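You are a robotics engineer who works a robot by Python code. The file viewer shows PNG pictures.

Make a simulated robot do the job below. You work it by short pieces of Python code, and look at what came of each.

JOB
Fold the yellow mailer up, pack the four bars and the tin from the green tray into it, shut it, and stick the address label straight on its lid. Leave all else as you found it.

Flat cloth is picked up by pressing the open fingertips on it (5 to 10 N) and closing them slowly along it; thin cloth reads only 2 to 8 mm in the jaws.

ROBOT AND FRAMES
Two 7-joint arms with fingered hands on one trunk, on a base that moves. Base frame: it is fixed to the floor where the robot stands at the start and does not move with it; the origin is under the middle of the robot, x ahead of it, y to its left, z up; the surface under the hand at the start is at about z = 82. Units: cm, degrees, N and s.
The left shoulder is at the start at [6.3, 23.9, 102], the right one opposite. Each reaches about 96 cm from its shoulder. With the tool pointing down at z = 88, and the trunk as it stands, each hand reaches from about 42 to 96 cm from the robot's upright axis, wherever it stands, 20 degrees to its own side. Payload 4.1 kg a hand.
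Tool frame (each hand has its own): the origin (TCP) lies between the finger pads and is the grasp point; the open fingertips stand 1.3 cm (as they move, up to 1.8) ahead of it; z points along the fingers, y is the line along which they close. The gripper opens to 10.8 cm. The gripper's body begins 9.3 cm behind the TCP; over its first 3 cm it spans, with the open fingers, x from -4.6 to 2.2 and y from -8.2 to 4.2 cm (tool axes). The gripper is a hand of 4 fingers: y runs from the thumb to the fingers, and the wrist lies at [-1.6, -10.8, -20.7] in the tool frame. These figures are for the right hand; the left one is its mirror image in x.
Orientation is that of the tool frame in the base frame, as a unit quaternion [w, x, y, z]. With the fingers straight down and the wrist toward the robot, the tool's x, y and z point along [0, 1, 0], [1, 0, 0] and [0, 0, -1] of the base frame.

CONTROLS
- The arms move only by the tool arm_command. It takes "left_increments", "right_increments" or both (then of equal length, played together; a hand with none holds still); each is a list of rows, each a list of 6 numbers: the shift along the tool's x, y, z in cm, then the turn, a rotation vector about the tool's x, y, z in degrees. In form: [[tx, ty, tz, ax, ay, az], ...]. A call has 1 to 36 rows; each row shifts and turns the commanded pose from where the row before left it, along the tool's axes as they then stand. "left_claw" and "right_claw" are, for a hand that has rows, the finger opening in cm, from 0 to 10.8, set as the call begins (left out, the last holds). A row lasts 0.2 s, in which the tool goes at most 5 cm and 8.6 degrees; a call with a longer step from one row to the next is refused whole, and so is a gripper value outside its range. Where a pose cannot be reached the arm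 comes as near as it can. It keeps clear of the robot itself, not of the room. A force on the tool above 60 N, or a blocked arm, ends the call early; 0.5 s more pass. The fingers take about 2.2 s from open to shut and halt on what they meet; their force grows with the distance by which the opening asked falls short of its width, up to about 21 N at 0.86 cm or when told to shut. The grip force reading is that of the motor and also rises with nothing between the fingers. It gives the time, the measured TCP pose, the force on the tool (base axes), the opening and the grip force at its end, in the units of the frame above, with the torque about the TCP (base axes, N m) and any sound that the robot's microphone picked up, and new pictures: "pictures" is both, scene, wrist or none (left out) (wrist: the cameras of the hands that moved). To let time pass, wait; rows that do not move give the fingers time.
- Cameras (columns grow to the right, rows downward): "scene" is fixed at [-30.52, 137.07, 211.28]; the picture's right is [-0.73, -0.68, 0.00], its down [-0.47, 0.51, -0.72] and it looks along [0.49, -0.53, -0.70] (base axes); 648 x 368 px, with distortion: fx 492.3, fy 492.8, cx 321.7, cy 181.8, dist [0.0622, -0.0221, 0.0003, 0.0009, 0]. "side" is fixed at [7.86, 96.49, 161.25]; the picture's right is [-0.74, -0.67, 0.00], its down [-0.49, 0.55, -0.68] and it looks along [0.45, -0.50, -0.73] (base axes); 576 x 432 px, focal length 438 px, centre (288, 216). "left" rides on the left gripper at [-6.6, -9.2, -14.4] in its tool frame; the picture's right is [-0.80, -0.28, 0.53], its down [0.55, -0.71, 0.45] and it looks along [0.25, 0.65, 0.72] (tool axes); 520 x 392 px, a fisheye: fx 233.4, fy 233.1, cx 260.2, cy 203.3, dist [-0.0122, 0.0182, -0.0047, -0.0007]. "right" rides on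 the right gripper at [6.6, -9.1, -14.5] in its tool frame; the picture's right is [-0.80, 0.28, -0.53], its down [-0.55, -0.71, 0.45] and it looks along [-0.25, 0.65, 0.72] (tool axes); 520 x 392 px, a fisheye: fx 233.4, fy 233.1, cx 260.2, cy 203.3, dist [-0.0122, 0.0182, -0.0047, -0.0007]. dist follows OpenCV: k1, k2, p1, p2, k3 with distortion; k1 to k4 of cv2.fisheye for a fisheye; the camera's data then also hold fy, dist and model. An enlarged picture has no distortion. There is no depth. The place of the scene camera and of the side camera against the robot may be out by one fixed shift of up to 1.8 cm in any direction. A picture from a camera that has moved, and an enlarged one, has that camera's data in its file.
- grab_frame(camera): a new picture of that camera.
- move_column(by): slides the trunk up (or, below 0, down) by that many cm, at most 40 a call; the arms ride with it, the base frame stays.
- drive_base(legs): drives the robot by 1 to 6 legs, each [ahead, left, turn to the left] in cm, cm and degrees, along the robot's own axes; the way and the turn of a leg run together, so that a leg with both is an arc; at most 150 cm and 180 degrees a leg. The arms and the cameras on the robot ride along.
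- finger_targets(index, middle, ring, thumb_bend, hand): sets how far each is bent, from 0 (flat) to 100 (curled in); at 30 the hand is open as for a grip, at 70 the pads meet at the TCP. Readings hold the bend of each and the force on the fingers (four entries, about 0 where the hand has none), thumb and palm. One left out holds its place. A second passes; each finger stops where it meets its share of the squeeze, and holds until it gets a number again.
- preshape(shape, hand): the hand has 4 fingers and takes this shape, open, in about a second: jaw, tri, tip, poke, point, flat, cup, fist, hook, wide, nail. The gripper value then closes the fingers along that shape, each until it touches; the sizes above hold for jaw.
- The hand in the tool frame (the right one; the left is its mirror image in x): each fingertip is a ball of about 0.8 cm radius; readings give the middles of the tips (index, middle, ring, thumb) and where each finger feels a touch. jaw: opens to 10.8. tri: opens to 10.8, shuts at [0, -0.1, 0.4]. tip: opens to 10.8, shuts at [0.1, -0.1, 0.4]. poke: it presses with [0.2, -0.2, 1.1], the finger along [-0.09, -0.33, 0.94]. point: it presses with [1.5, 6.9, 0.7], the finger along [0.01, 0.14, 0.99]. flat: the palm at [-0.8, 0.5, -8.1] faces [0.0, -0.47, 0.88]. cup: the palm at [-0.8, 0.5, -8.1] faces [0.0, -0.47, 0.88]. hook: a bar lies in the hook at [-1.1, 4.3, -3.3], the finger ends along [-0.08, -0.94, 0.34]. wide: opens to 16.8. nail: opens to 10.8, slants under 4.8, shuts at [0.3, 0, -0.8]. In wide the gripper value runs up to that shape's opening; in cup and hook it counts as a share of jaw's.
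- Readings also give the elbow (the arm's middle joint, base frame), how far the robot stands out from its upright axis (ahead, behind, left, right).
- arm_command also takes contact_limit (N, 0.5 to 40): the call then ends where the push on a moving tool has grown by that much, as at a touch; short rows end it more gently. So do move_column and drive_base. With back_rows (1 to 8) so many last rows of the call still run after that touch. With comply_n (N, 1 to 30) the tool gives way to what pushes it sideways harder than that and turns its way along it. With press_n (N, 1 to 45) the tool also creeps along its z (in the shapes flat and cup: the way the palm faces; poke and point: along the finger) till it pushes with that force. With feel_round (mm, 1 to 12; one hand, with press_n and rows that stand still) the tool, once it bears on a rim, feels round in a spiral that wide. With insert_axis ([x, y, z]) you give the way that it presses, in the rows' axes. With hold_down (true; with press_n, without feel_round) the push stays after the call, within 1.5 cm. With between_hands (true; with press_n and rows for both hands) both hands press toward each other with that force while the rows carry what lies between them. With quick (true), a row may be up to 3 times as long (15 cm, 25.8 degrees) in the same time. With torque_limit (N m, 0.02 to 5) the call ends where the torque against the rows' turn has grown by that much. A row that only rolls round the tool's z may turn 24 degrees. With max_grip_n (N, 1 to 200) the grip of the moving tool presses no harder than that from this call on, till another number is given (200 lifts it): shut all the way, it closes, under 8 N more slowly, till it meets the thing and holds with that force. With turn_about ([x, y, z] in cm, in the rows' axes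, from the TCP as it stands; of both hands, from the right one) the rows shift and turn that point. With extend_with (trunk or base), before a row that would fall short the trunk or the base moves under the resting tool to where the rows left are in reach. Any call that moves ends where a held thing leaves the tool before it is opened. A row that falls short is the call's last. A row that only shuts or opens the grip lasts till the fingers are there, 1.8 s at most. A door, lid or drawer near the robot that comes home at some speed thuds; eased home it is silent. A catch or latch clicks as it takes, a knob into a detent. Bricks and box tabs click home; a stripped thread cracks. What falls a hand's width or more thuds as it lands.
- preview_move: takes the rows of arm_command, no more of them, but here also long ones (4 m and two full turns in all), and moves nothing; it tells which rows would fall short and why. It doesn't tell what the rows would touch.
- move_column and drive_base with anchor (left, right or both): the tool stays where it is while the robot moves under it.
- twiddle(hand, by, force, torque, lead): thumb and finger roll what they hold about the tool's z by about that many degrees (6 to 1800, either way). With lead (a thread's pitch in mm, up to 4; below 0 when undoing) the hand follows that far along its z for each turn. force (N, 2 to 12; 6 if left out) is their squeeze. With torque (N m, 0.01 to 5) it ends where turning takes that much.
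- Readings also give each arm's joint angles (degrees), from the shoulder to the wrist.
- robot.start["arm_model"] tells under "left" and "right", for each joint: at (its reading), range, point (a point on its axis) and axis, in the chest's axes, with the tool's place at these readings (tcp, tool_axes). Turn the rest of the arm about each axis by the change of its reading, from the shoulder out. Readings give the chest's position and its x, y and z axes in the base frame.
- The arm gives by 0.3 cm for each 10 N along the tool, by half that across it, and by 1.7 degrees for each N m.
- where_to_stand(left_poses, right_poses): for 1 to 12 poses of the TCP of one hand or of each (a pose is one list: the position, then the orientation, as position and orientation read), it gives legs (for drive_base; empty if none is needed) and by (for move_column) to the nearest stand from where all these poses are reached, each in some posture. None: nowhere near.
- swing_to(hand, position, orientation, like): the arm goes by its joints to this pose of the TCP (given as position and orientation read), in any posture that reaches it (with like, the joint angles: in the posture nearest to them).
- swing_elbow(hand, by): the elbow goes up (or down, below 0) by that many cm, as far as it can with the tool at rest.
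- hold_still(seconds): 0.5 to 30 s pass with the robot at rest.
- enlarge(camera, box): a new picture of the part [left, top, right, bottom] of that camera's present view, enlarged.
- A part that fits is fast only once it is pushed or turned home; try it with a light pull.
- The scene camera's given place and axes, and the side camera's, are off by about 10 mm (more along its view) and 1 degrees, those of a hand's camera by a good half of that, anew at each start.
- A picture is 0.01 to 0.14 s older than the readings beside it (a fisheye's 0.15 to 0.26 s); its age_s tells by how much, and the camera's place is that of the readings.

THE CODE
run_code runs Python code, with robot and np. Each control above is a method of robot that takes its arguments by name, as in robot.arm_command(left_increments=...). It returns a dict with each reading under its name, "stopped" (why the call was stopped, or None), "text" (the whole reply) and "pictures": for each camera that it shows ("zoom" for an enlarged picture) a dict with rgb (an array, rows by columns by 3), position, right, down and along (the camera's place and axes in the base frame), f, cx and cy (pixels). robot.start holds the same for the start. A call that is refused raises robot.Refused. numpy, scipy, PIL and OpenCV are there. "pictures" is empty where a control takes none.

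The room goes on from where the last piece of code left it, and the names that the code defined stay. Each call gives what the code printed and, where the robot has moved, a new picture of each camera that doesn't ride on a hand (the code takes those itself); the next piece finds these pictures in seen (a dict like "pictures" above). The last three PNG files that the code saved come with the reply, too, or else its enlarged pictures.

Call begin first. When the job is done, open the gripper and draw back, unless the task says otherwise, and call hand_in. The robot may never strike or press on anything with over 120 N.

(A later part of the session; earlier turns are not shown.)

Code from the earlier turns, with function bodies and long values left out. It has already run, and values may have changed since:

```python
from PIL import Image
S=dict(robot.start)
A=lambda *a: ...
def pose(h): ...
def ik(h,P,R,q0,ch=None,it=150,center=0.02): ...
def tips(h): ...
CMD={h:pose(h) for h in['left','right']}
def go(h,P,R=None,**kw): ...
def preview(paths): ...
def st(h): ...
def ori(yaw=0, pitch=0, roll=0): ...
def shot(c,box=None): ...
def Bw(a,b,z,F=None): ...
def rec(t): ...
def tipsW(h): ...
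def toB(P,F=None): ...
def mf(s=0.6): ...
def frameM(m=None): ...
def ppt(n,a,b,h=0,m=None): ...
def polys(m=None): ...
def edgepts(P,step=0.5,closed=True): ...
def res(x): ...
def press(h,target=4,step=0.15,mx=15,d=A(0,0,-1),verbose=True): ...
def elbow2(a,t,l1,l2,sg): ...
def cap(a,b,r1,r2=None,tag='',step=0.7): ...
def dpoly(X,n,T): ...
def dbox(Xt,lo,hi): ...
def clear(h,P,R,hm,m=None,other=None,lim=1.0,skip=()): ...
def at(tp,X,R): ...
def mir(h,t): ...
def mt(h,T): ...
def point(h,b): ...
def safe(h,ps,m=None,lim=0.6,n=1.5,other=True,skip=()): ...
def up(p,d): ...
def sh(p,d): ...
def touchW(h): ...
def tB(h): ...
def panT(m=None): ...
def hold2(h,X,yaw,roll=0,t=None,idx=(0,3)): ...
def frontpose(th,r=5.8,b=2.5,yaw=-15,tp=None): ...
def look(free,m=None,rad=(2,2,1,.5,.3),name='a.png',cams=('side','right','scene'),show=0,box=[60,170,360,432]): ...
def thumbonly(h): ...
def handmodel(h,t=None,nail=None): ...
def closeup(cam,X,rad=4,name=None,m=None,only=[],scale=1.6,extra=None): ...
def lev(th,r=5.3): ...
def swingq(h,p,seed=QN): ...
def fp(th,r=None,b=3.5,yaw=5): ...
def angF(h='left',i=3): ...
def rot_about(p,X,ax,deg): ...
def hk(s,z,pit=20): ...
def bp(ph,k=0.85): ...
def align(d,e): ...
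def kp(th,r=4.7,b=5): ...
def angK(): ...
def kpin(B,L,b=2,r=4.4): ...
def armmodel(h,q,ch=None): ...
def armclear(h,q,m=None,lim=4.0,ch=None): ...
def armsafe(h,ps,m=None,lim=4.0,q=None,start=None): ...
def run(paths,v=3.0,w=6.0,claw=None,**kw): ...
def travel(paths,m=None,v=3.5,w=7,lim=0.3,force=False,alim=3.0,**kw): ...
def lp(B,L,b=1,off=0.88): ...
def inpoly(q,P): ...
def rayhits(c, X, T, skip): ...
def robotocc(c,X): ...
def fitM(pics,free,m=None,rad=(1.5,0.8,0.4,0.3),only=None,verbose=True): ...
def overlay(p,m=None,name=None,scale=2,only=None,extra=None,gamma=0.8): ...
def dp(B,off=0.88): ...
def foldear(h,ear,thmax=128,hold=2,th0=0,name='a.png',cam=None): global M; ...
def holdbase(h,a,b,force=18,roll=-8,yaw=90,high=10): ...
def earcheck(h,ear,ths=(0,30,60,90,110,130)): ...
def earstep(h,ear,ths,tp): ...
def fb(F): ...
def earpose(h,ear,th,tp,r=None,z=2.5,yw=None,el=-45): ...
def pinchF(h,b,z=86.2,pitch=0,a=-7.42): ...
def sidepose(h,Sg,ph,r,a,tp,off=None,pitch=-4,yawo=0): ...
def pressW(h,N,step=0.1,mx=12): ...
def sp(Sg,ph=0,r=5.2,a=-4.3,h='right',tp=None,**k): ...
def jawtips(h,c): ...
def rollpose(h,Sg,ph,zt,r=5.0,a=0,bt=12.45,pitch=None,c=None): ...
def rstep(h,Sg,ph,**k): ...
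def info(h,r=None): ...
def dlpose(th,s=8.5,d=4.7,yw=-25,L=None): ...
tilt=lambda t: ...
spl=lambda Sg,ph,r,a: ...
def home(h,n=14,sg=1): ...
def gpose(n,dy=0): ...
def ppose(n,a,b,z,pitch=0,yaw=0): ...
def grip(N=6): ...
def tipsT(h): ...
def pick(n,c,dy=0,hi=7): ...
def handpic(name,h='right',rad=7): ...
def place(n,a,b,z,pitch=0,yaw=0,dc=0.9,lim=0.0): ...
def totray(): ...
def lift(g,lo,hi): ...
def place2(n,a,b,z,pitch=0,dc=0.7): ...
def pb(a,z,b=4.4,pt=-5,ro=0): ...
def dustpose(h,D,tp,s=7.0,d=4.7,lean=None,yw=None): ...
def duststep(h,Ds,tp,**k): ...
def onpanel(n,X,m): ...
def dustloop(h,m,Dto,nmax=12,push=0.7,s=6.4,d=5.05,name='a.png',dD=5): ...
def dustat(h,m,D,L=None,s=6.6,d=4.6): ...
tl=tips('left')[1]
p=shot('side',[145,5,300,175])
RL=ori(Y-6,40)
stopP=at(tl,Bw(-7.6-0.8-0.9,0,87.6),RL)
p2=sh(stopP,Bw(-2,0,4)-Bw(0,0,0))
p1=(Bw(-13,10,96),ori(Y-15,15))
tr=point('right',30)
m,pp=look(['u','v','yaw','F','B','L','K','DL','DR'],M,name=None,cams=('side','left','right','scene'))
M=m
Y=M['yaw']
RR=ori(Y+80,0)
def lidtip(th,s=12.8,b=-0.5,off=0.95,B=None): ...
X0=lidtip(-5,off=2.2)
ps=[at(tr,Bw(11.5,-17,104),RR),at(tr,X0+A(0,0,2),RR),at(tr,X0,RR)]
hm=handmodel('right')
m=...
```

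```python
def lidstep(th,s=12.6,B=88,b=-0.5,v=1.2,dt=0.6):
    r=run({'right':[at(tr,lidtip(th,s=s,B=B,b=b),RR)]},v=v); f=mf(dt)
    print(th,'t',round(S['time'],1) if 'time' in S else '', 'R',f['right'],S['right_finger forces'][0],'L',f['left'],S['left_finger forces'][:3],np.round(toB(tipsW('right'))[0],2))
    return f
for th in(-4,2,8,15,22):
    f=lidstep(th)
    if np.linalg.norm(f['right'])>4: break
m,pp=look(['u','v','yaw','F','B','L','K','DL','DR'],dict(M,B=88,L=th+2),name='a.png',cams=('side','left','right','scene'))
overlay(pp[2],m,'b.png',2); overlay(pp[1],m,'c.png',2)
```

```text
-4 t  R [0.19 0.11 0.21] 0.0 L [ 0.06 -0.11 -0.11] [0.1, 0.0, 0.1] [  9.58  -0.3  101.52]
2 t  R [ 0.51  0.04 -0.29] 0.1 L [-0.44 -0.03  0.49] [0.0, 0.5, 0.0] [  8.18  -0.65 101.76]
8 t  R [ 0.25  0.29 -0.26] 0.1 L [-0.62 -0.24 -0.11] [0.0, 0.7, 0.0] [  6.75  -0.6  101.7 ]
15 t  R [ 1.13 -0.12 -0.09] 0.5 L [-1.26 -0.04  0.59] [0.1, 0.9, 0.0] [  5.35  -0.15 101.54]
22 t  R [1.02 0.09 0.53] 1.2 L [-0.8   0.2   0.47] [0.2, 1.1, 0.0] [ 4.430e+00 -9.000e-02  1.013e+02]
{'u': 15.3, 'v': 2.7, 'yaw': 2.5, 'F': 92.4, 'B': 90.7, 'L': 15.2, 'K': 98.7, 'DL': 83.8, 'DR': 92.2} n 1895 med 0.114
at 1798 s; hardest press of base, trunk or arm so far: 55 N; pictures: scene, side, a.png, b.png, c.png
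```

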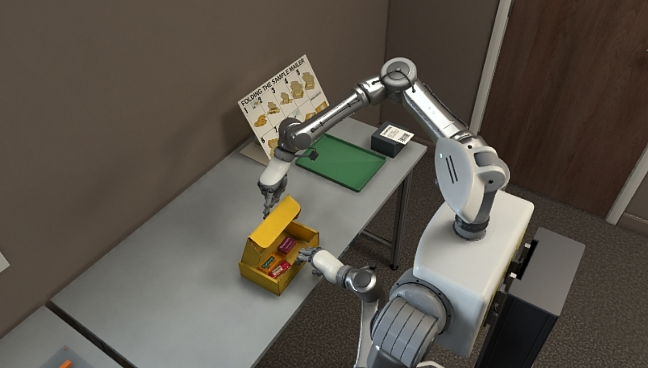

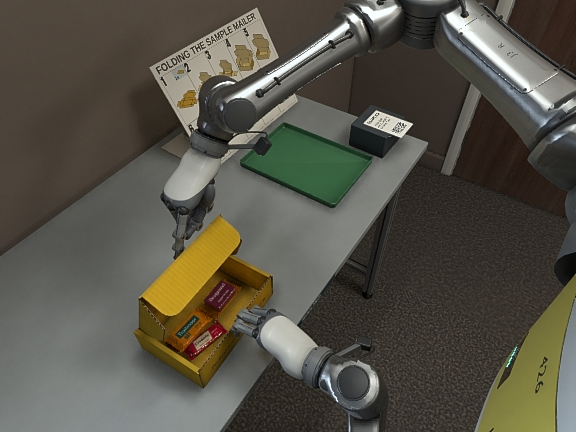

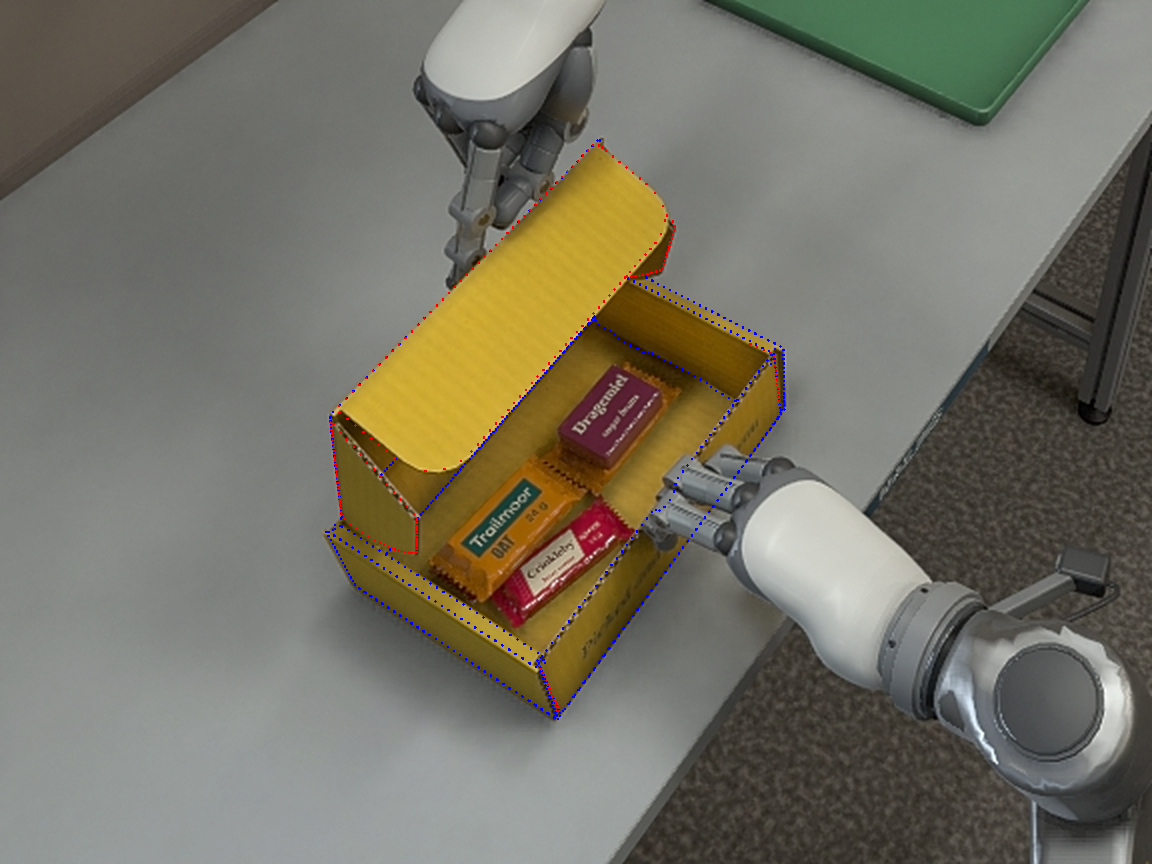

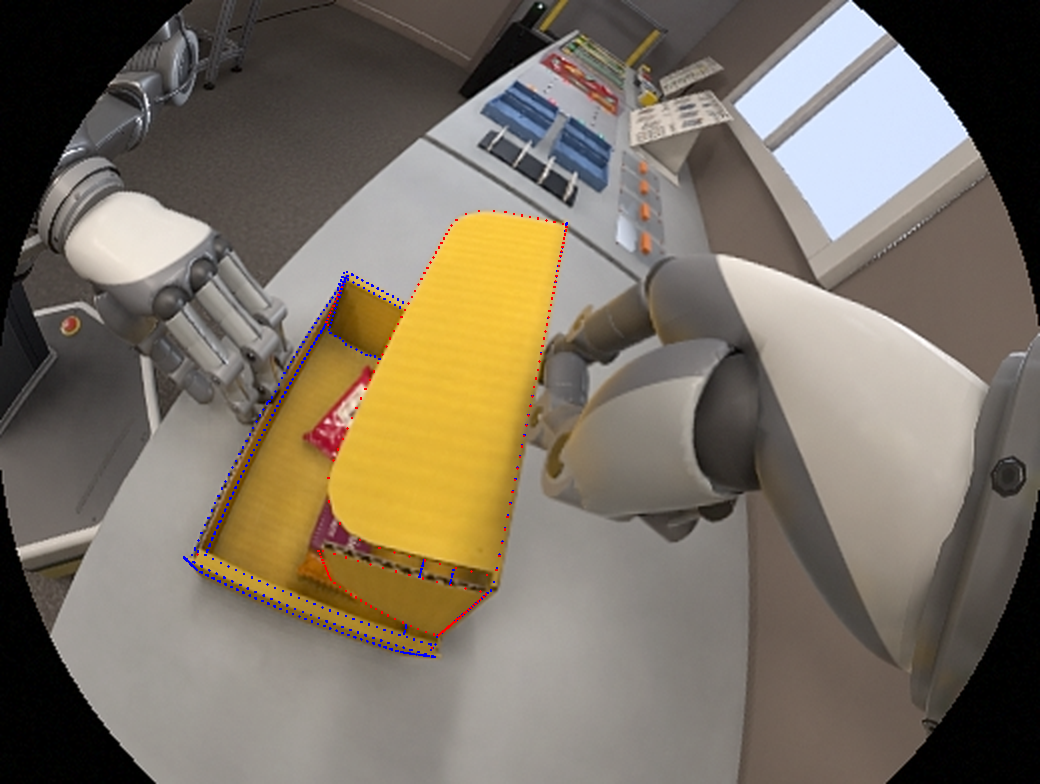

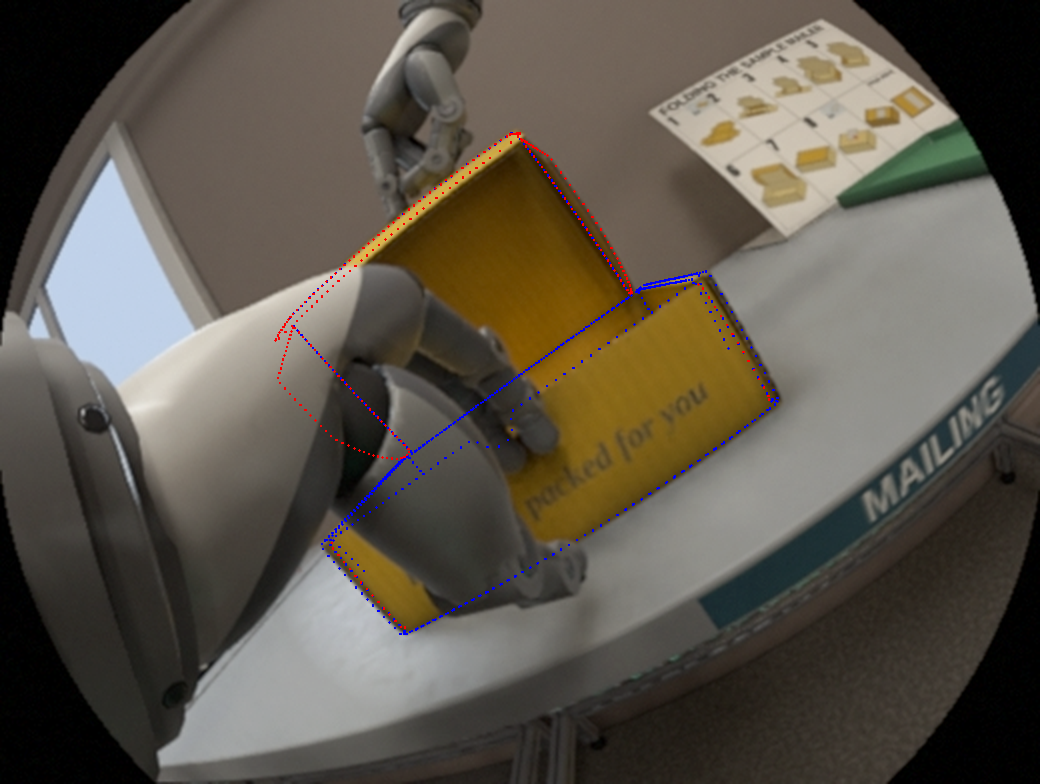

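```python
M=m; BF=frameM(); Y=M['yaw']
def lidstep(th,s=12.4,B=90.7,b=0,v=1.2,dt=0.6,off=0.95):
    t=tips('right')[0]*0.7+tr*0.3
    r=run({'right':[at(t,lidtip(th,s=s,B=B,b=b,off=off),RR)]},v=v); f=mf(dt)
    print(th,'R',f['right'],S['right_finger forces'][0],'L',f['left'],S['left_finger forces'][:3],np.round(toB(tipsW('right'))[0],2).tolist())
    return f
for th in(21,26,31):
    f=lidstep(th)
    if np.linalg.norm(f['right'])>3: break
m,pp=look(['u','v','yaw','F','B','L','K','DL','DR'],dict(M,B=90.7,L=th-3),name=None,cams=('side','left','right','scene'))
closeup('side',Bw(4,11,90),5,'a.png',m)
closeup('right',Bw(4,-11,90),5,'b.png',m)
closeup('scene',Bw(3,10,91),7,'c.png',m);
```

```text
21 R [ 1.14 -0.42 -0.1 ] 1.6 L [-1.2  -0.06  0.24] [0.1, 1.4, 0.0] [3.8, 0.0, 101.19]
26 R [1.87 0.91 0.85] 2.1 L [-1.03 -0.31 -0.16] [0.0, 1.5, 0.0] [2.47, -0.34, 100.41]
31 R [1.23 0.6  1.24] 2.2 L [-1.58  0.05  0.12] [0.1, 1.3, 0.0] [1.39, 0.33, 100.35]
{'u': 15.3, 'v': 2.8, 'yaw': 3.6, 'F': 90.9, 'B': 89.1, 'L': 31.8, 'K': 92.5, 'DL': 81.7, 'DR': 93.8} n 1953 med 0.087
at 1803 s; hardest press of base, trunk or arm so far: 55 N; pictures: scene, side, a.png, b.png, c.png
```

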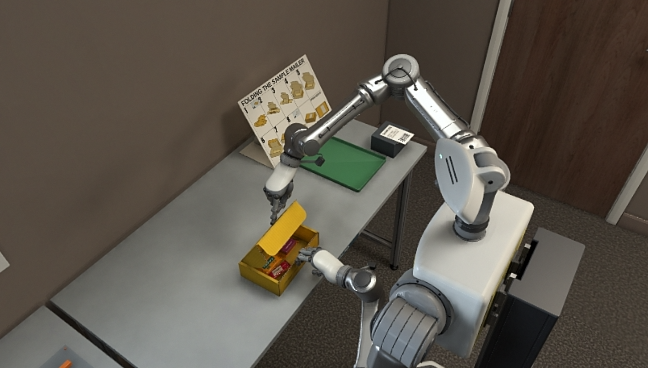

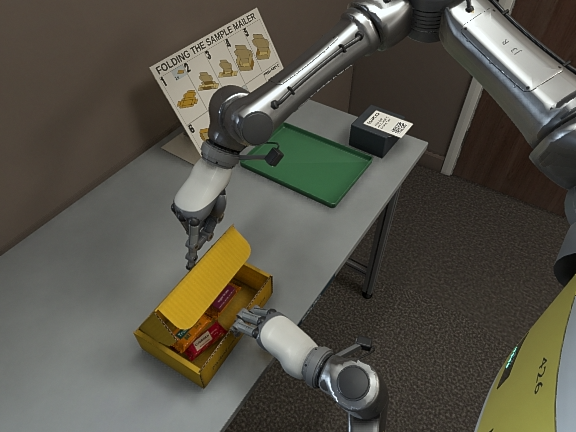

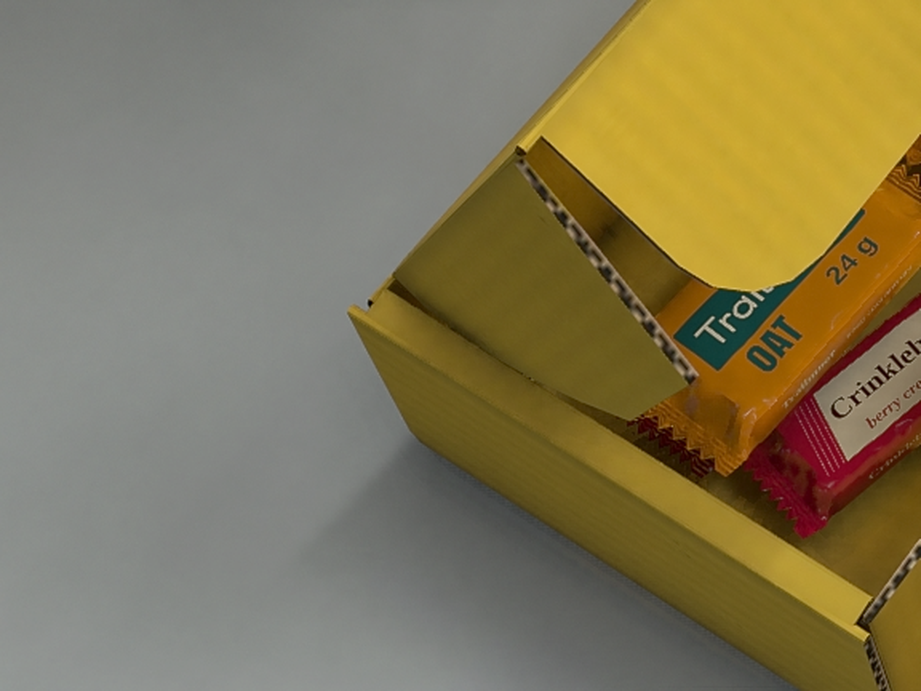

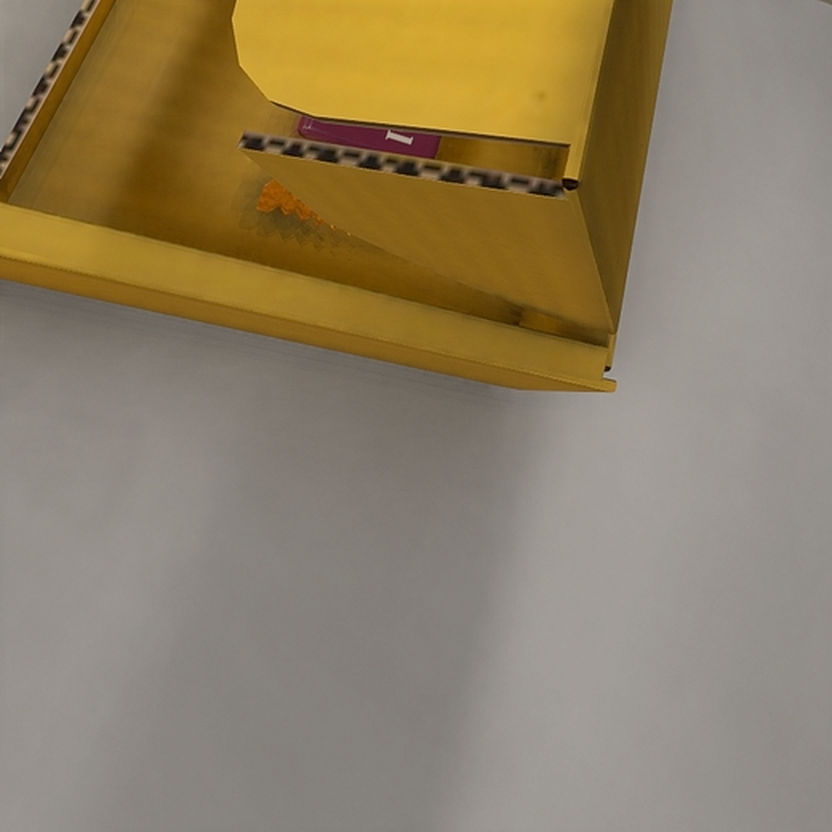

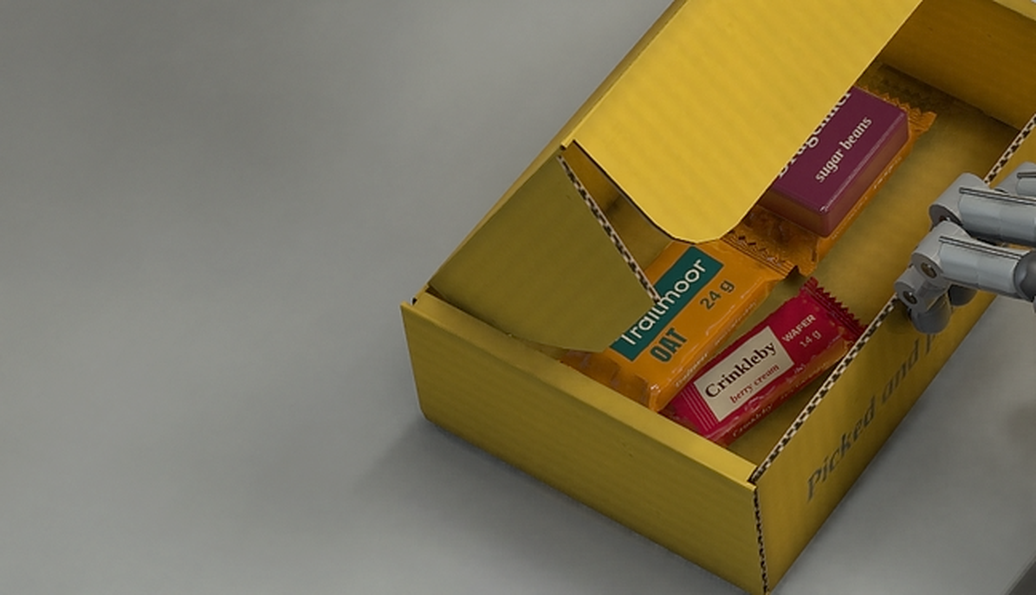

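```python
overlay(pp[2],m,'c.png',2)
M=m; BF=frameM(); Y=M['yaw']
for th in(35,39,43):
    f=lidstep(th,B=90)
    if np.linalg.norm(f['right'])>3.2: break
m,pp=look(['u','v','yaw','F','B','L','K','DL','DR'],dict(M,B=90,L=th),name='b.png',cams=('side','left','right','scene'))
closeup('side',Bw(3,11,90),5,'a.png',m);
```

```text
35 R [ 1.52 -0.36  0.99] 1.4 L [-1.28  0.15  0.07] [0.1, 0.9, 0.0] [1.29, 0.52, 100.1]
39 R [ 1.77 -0.89  0.47] 1.3 L [-1.82 -0.24  0.59] [0.0, 1.3, 0.0] [0.52, 0.17, 99.24]
43 R [1.27 0.1  0.99] 1.3 L [-1.59 -0.22 -0.04] [0.0, 0.9, 0.1] [0.13, -0.2, 98.75]
{'u': 15.2, 'v': 2.6, 'yaw': 2.4, 'F': 93.5, 'B': 89.7, 'L': 40.8, 'K': 96.9, 'DL': 86.1, 'DR': 92.7} n 1679 med 0.065
at 1808 s; hardest press of base, trunk or arm so far: 55 N; pictures: scene, side, c.png, b.png, a.png
```

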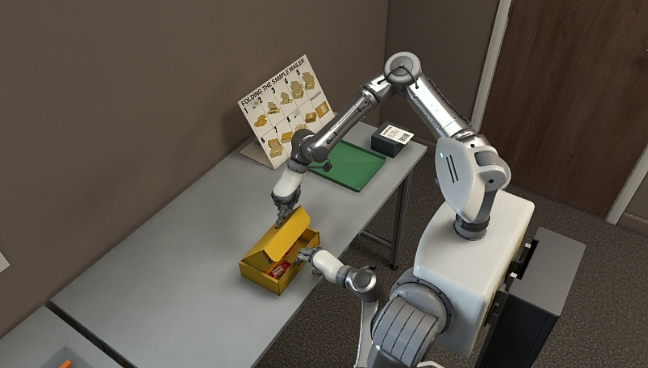

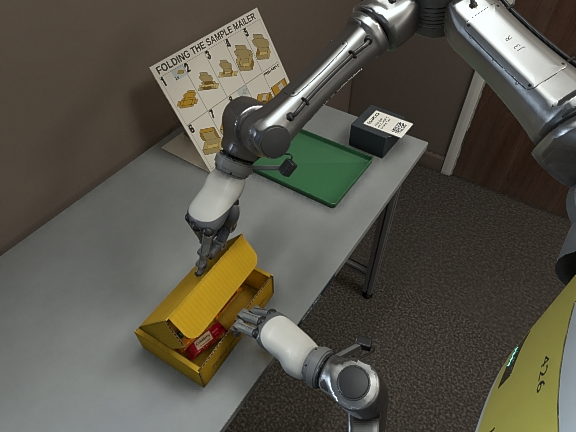

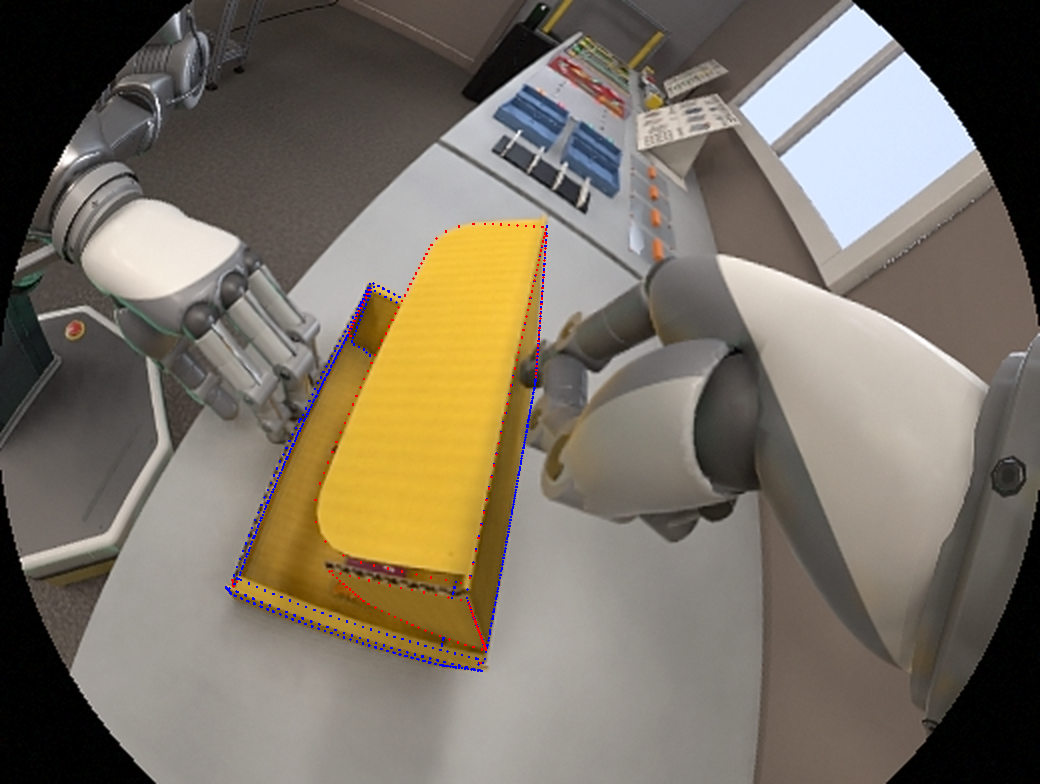

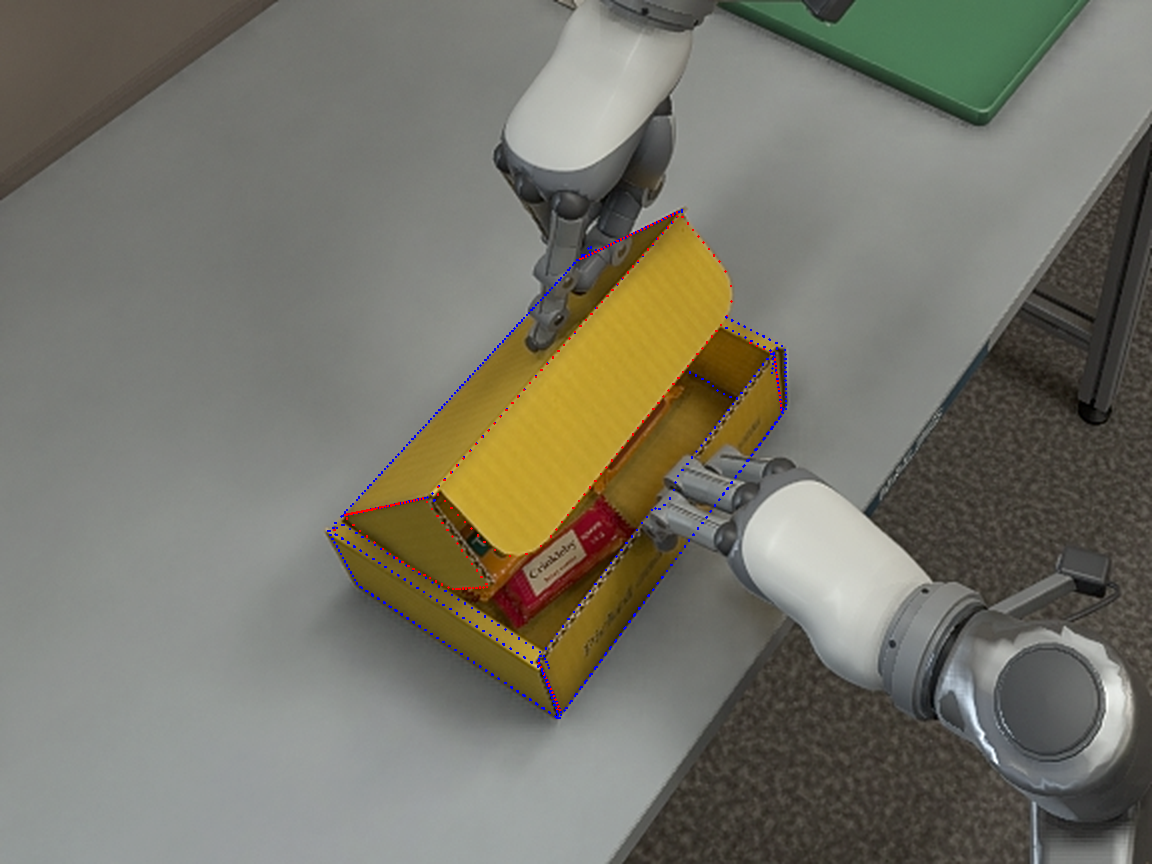

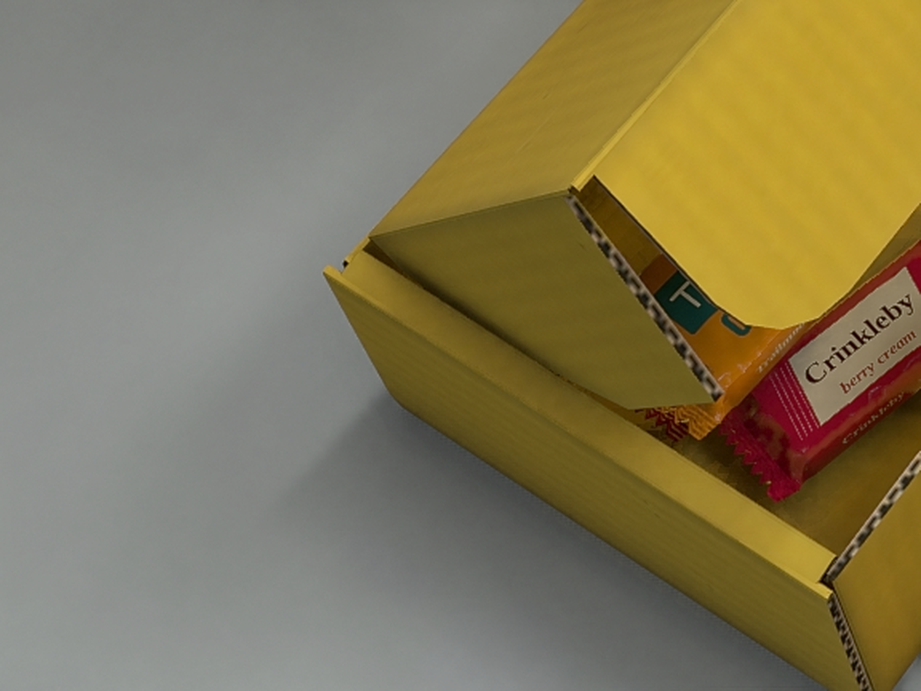

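```python
M=m; BF=frameM(); Y=M['yaw']
for th in(47,51,55,57):
    f=lidstep(th,B=90)
    if np.linalg.norm(f['right'])>3.2: break
m,pp=look(['u','v','yaw','F','B','L','K','DL','DR'],dict(M,B=90,L=th-2),name='b.png',cams=('side','left','right','scene'))
for k in range(9):
    f=mf(10); print(k,f['right'],round(float(np.linalg.norm(f['right'])),2),S['right_finger forces'][0],f['left'],np.round(toB(tipsW('right'))[0],2))
m,pp=look(['u','v','yaw','F','B','L','K','DL','DR'],m,name='a.png',cams=('side','left','right','scene'))
overlay(pp[2],m,'c.png',2);
```

```text
47 R [1.58 0.73 0.85] 1.8 L [-0.88 -0.66  0.17] [0.0, 1.4, 0.0] [-0.84, 0.01, 98.29]
51 R [ 0.6  -0.64  1.01] 1.5 L [-0.91 -0.28  0.26] [0.0, 1.3, 0.0] [-1.4, 1.09, 97.86]
55 R [ 0.94 -0.56  0.61] 1.6 L [-1.04  0.23 -0.07] [0.0, 1.0, 0.0] [-2.82, 0.19, 96.91]
57 R [ 1.75 -0.06  0.82] 1.1 L [-1.05 -0.45  0.1 ] [0.1, 1.3, 0.0] [-2.52, -0.35, 96.52]
{'u': 15.2, 'v': 2.8, 'yaw': 3.2, 'F': 101.4, 'B': 89.8, 'L': 55.9, 'K': 96.0, 'DL': 118.4, 'DR': 92.5} n 1453 med 0.059
0 [0.72 0.02 0.79] 1.07 0.7 [-0.81 -0.07  0.09] [-2.42 -0.56 96.43]
1 [0.34 0.21 0.59] 0.71 0.7 [-0.84 -0.12  0.16] [-1.4  -0.23 96.76]
2 [0.38 0.12 0.65] 0.76 0.7 [-0.72  0.    0.09] [-1.4  -0.23 96.76]
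3 [0.35 0.19 0.49] 0.63 0.8 [-0.66 -0.11  0.03] [-1.4  -0.23 96.76]
4 [0.41 0.08 0.66] 0.78 0.7 [-0.79 -0.03  0.01] [-1.4  -0.22 96.76]
5 [0.29 0.09 0.64] 0.71 0.8 [-0.55  0.07 -0.03] [-1.4  -0.24 96.76]
6 [0.45 0.11 0.7 ] 0.84 0.7 [-0.66  0.12 -0.03] [-1.4  -0.23 96.76]
7 [0.46 0.1  0.61] 0.77 0.8 [-0.35  0.12  0.04] [-1.4  -0.23 96.76]
8 [0.5  0.08 0.67] 0.84 0.8 [-0.23 -0.03 -0.03] [-1.4  -0.23 96.76]
{'u': 15.3, 'v': 2.8, 'yaw': 2.9, 'F': 106.9, 'B': 89.9, 'L': 52.6, 'K': 96.0, 'DL': 140.1, 'DR': 92.7} n 1470 med 0.065
at 1903 s; hardest press of base, trunk or arm so far: 55 N; pictures: scene, side, b.png, a.png, c.png
```

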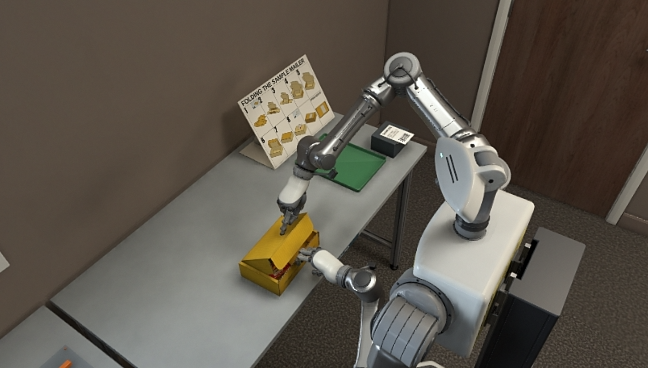

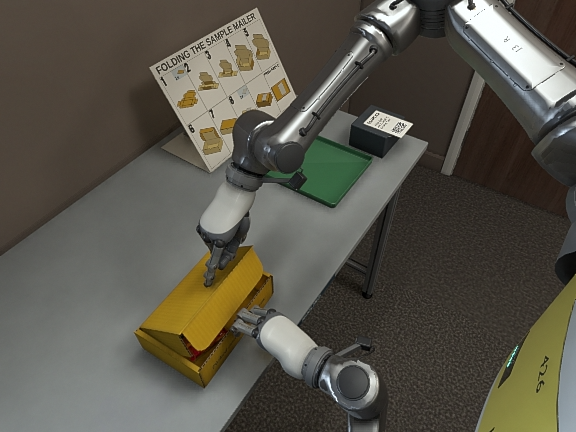

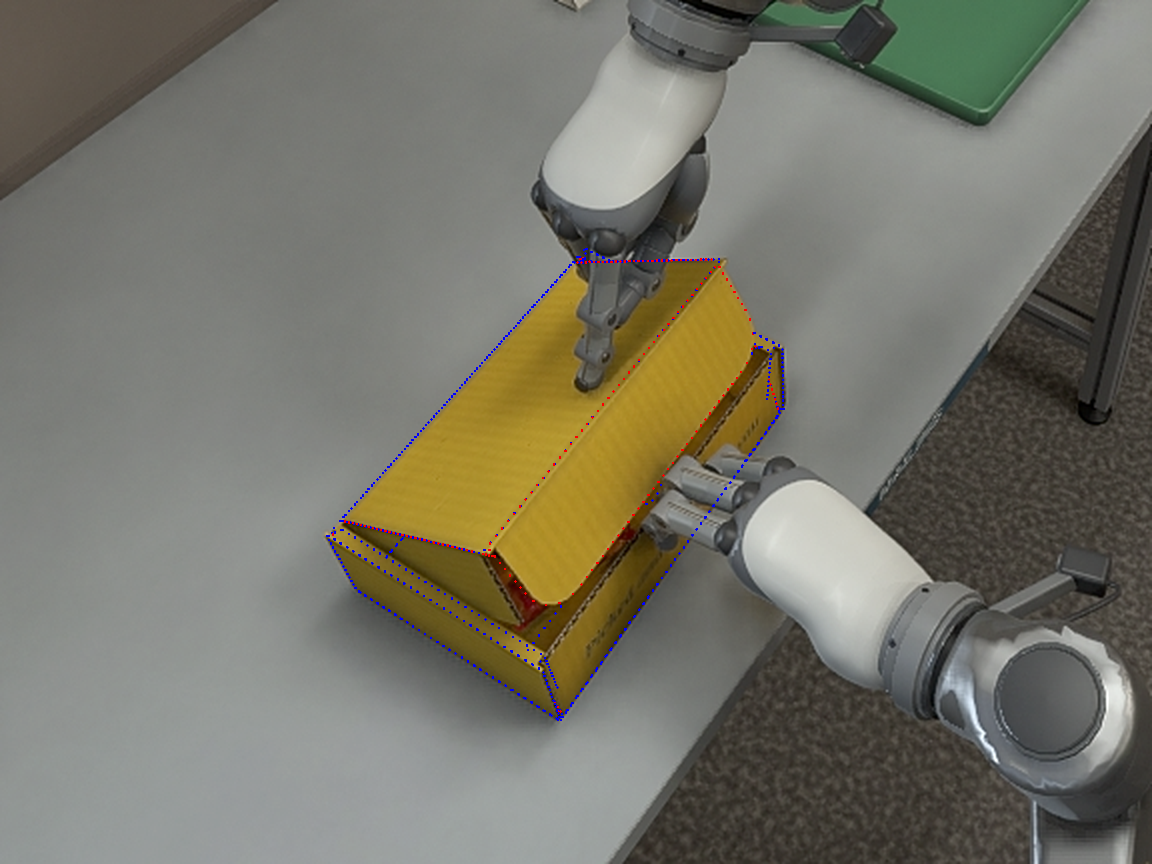

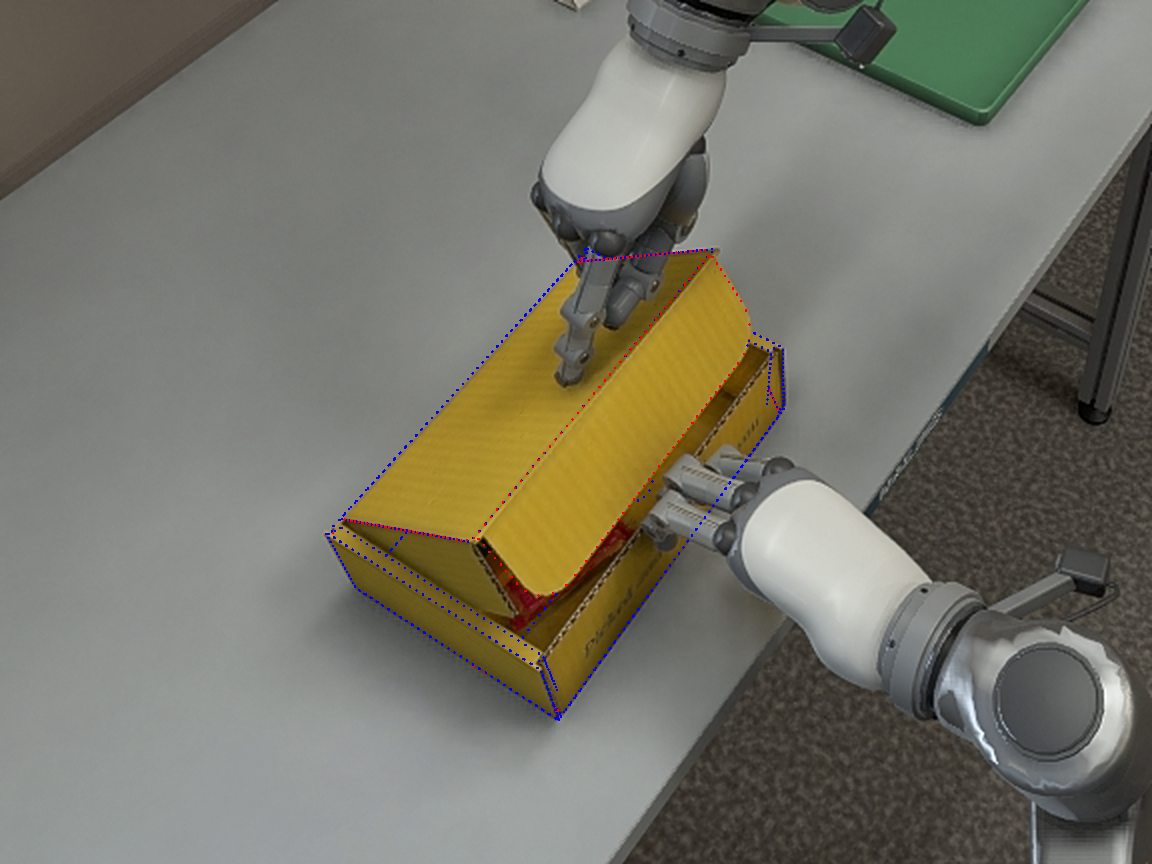

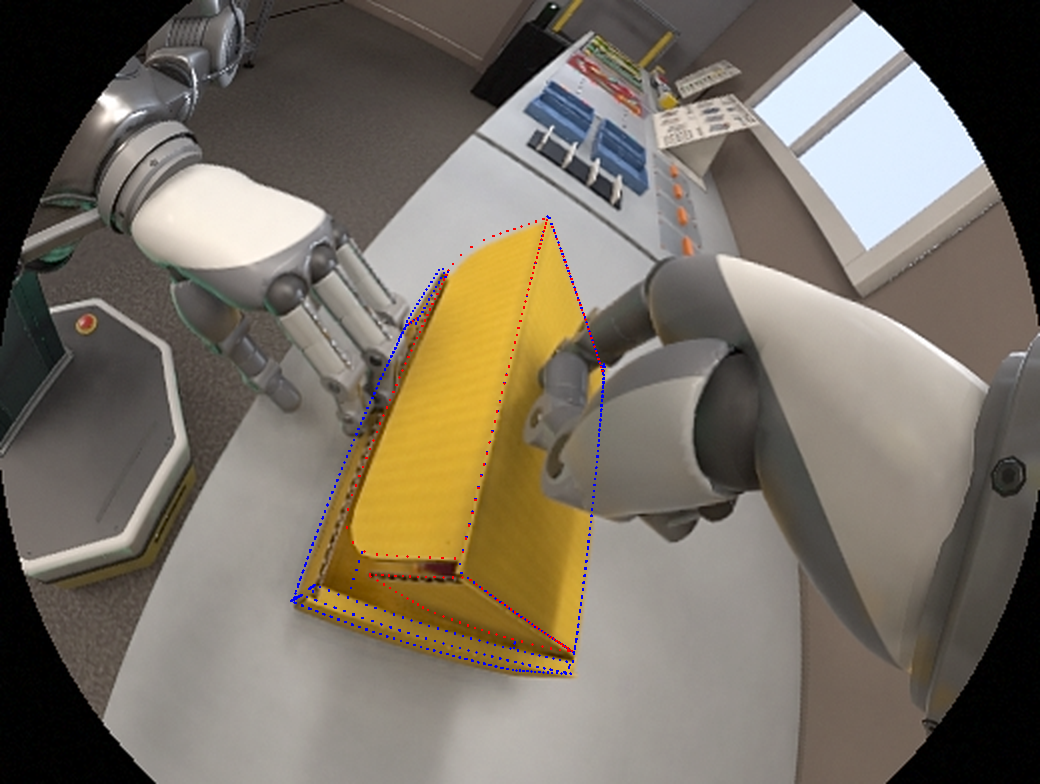

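```python
M=dict(m,F=93,DL=87); BF=frameM(); Y=M['yaw']
go('left',CMD['left'][0]+Bw(-5,0,1)-Bw(0,0,0),v=1.5)
FR=['u','v','yaw','L','K']
for th in(58,62):
    f=lidstep(th,B=90,s=12.3)
m,pp=look(FR,dict(M,L=th-2),name=None,cams=('side','left','right','scene'))
closeup('side',Bw(-7,8,90),5,'a.png',m,only=None); closeup('right',Bw(-7,-9,90),5,'b.png',m); overlay(pp[1],m,'c.png',2);
```

```text
58 R [ 0.44 -0.39  0.81] 1.3 L [-0.02  0.01  0.08] [0.0, 0.0, 0.0] [-2.18, -0.02, 96.37]
62 R [ 0.81 -0.44  1.13] 1.4 L [-0.05  0.05 -0.33] [0.0, 0.1, 0.0] [-2.69, 0.19, 95.92]
{'u': 14.6, 'v': 3.0, 'yaw': 2.4, 'L': 57.7, 'K': 96.8} n 1689 med 0.073
at 1907 s; hardest press of base, trunk or arm so far: 55 N; pictures: scene, side, a.png, b.png, c.png
```

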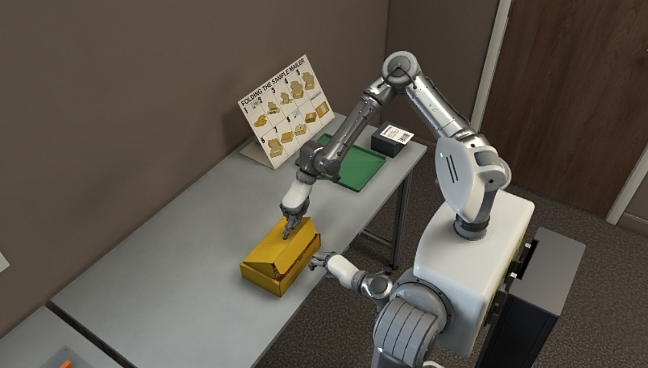

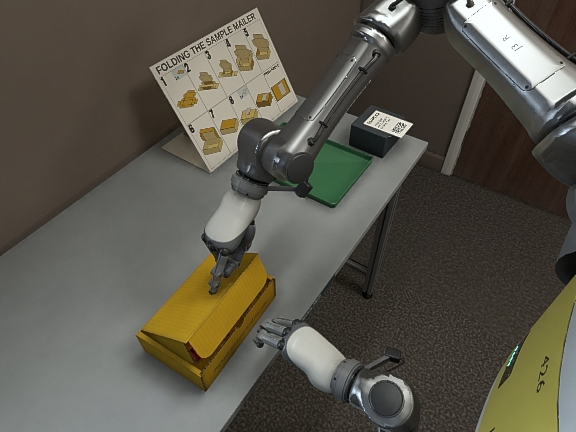

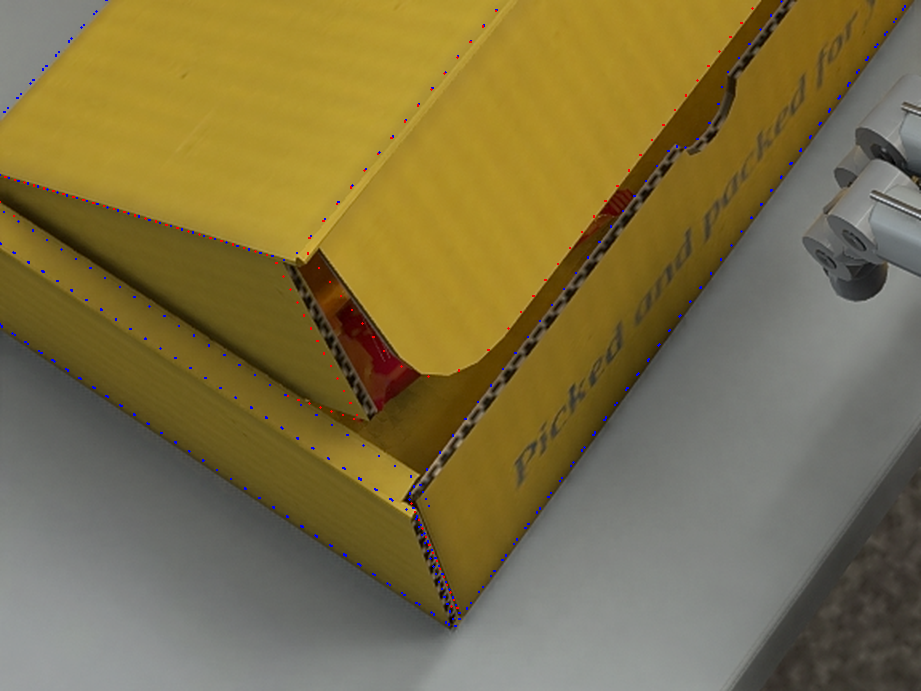

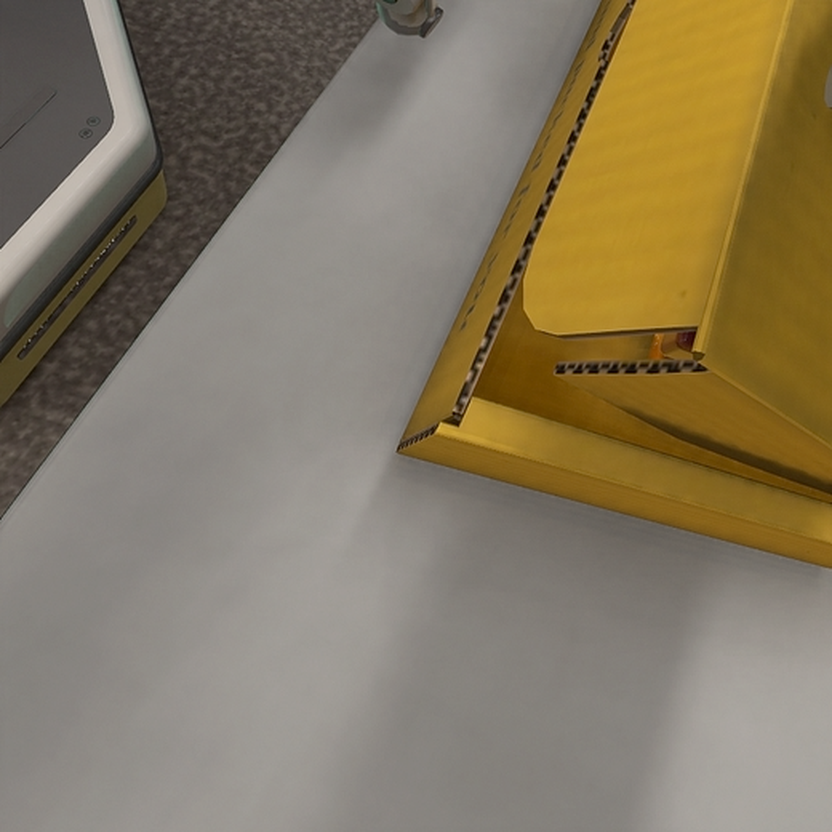

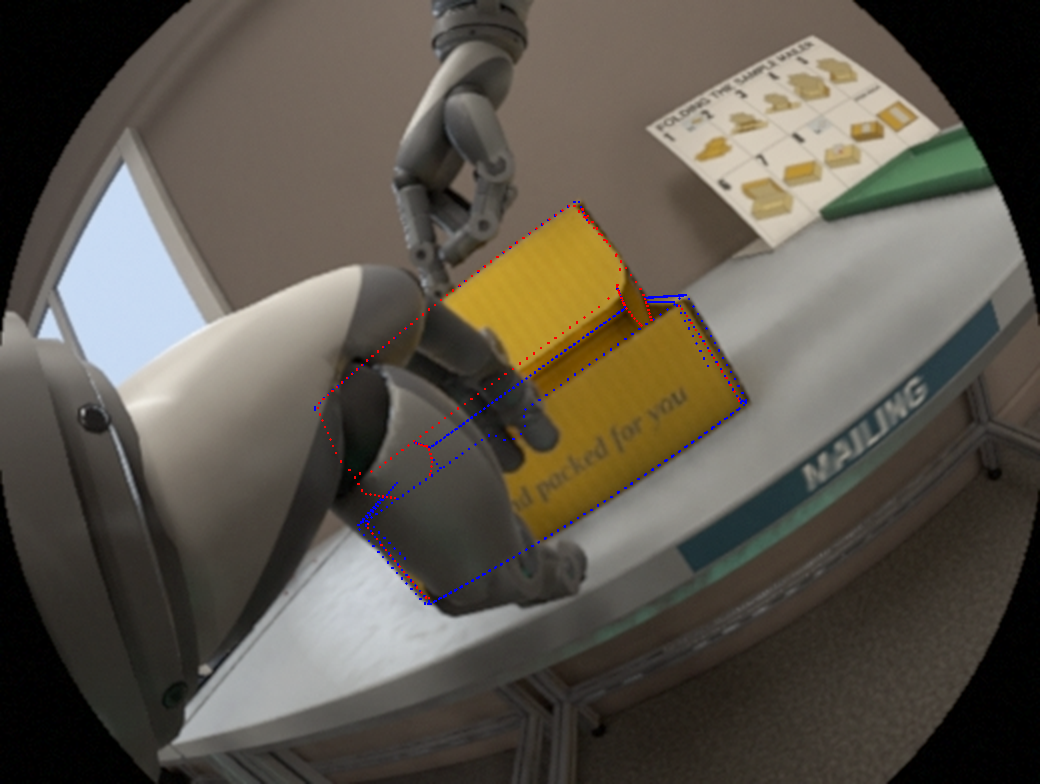

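```python
M=m; BF=frameM(); Y=M['yaw']
for th in(63,66,69):
    f=lidstep(th,B=90,s=12.0)
    if np.linalg.norm(f['right'])>3: break
m,pp=look(FR,dict(M,L=th-2),name=None,cams=('side','left','right','scene'))
closeup('side',Bw(-7,8,89),5,'a.png',m); closeup('right',Bw(-7,-8,89),4,'b.png',m);
```

```text
63 R [ 0.11 -0.75  1.35] 1.5 L [0.11 0.33 0.19] [0.1, 0.0, 0.1] [-2.71, 0.17, 95.34]
66 R [ 0.19 -0.3   1.49] 1.5 L [0.28 0.   0.17] [0.1, 0.0, 0.0] [-2.87, 0.05, 94.88]
69 R [ 0.52 -1.16  3.19] 3.1 L [ 0.07 -0.17 -0.05] [0.1, 0.0, 0.1] [-3.12, 0.18, 94.42]
{'u': 14.3, 'v': 3.1, 'yaw': 2.2, 'L': 65.3, 'K': 97.0} n 1588 med 0.063
at 1911 s; hardest press of base, trunk or arm so far: 55 N; pictures: scene, side, a.png, b.png
```

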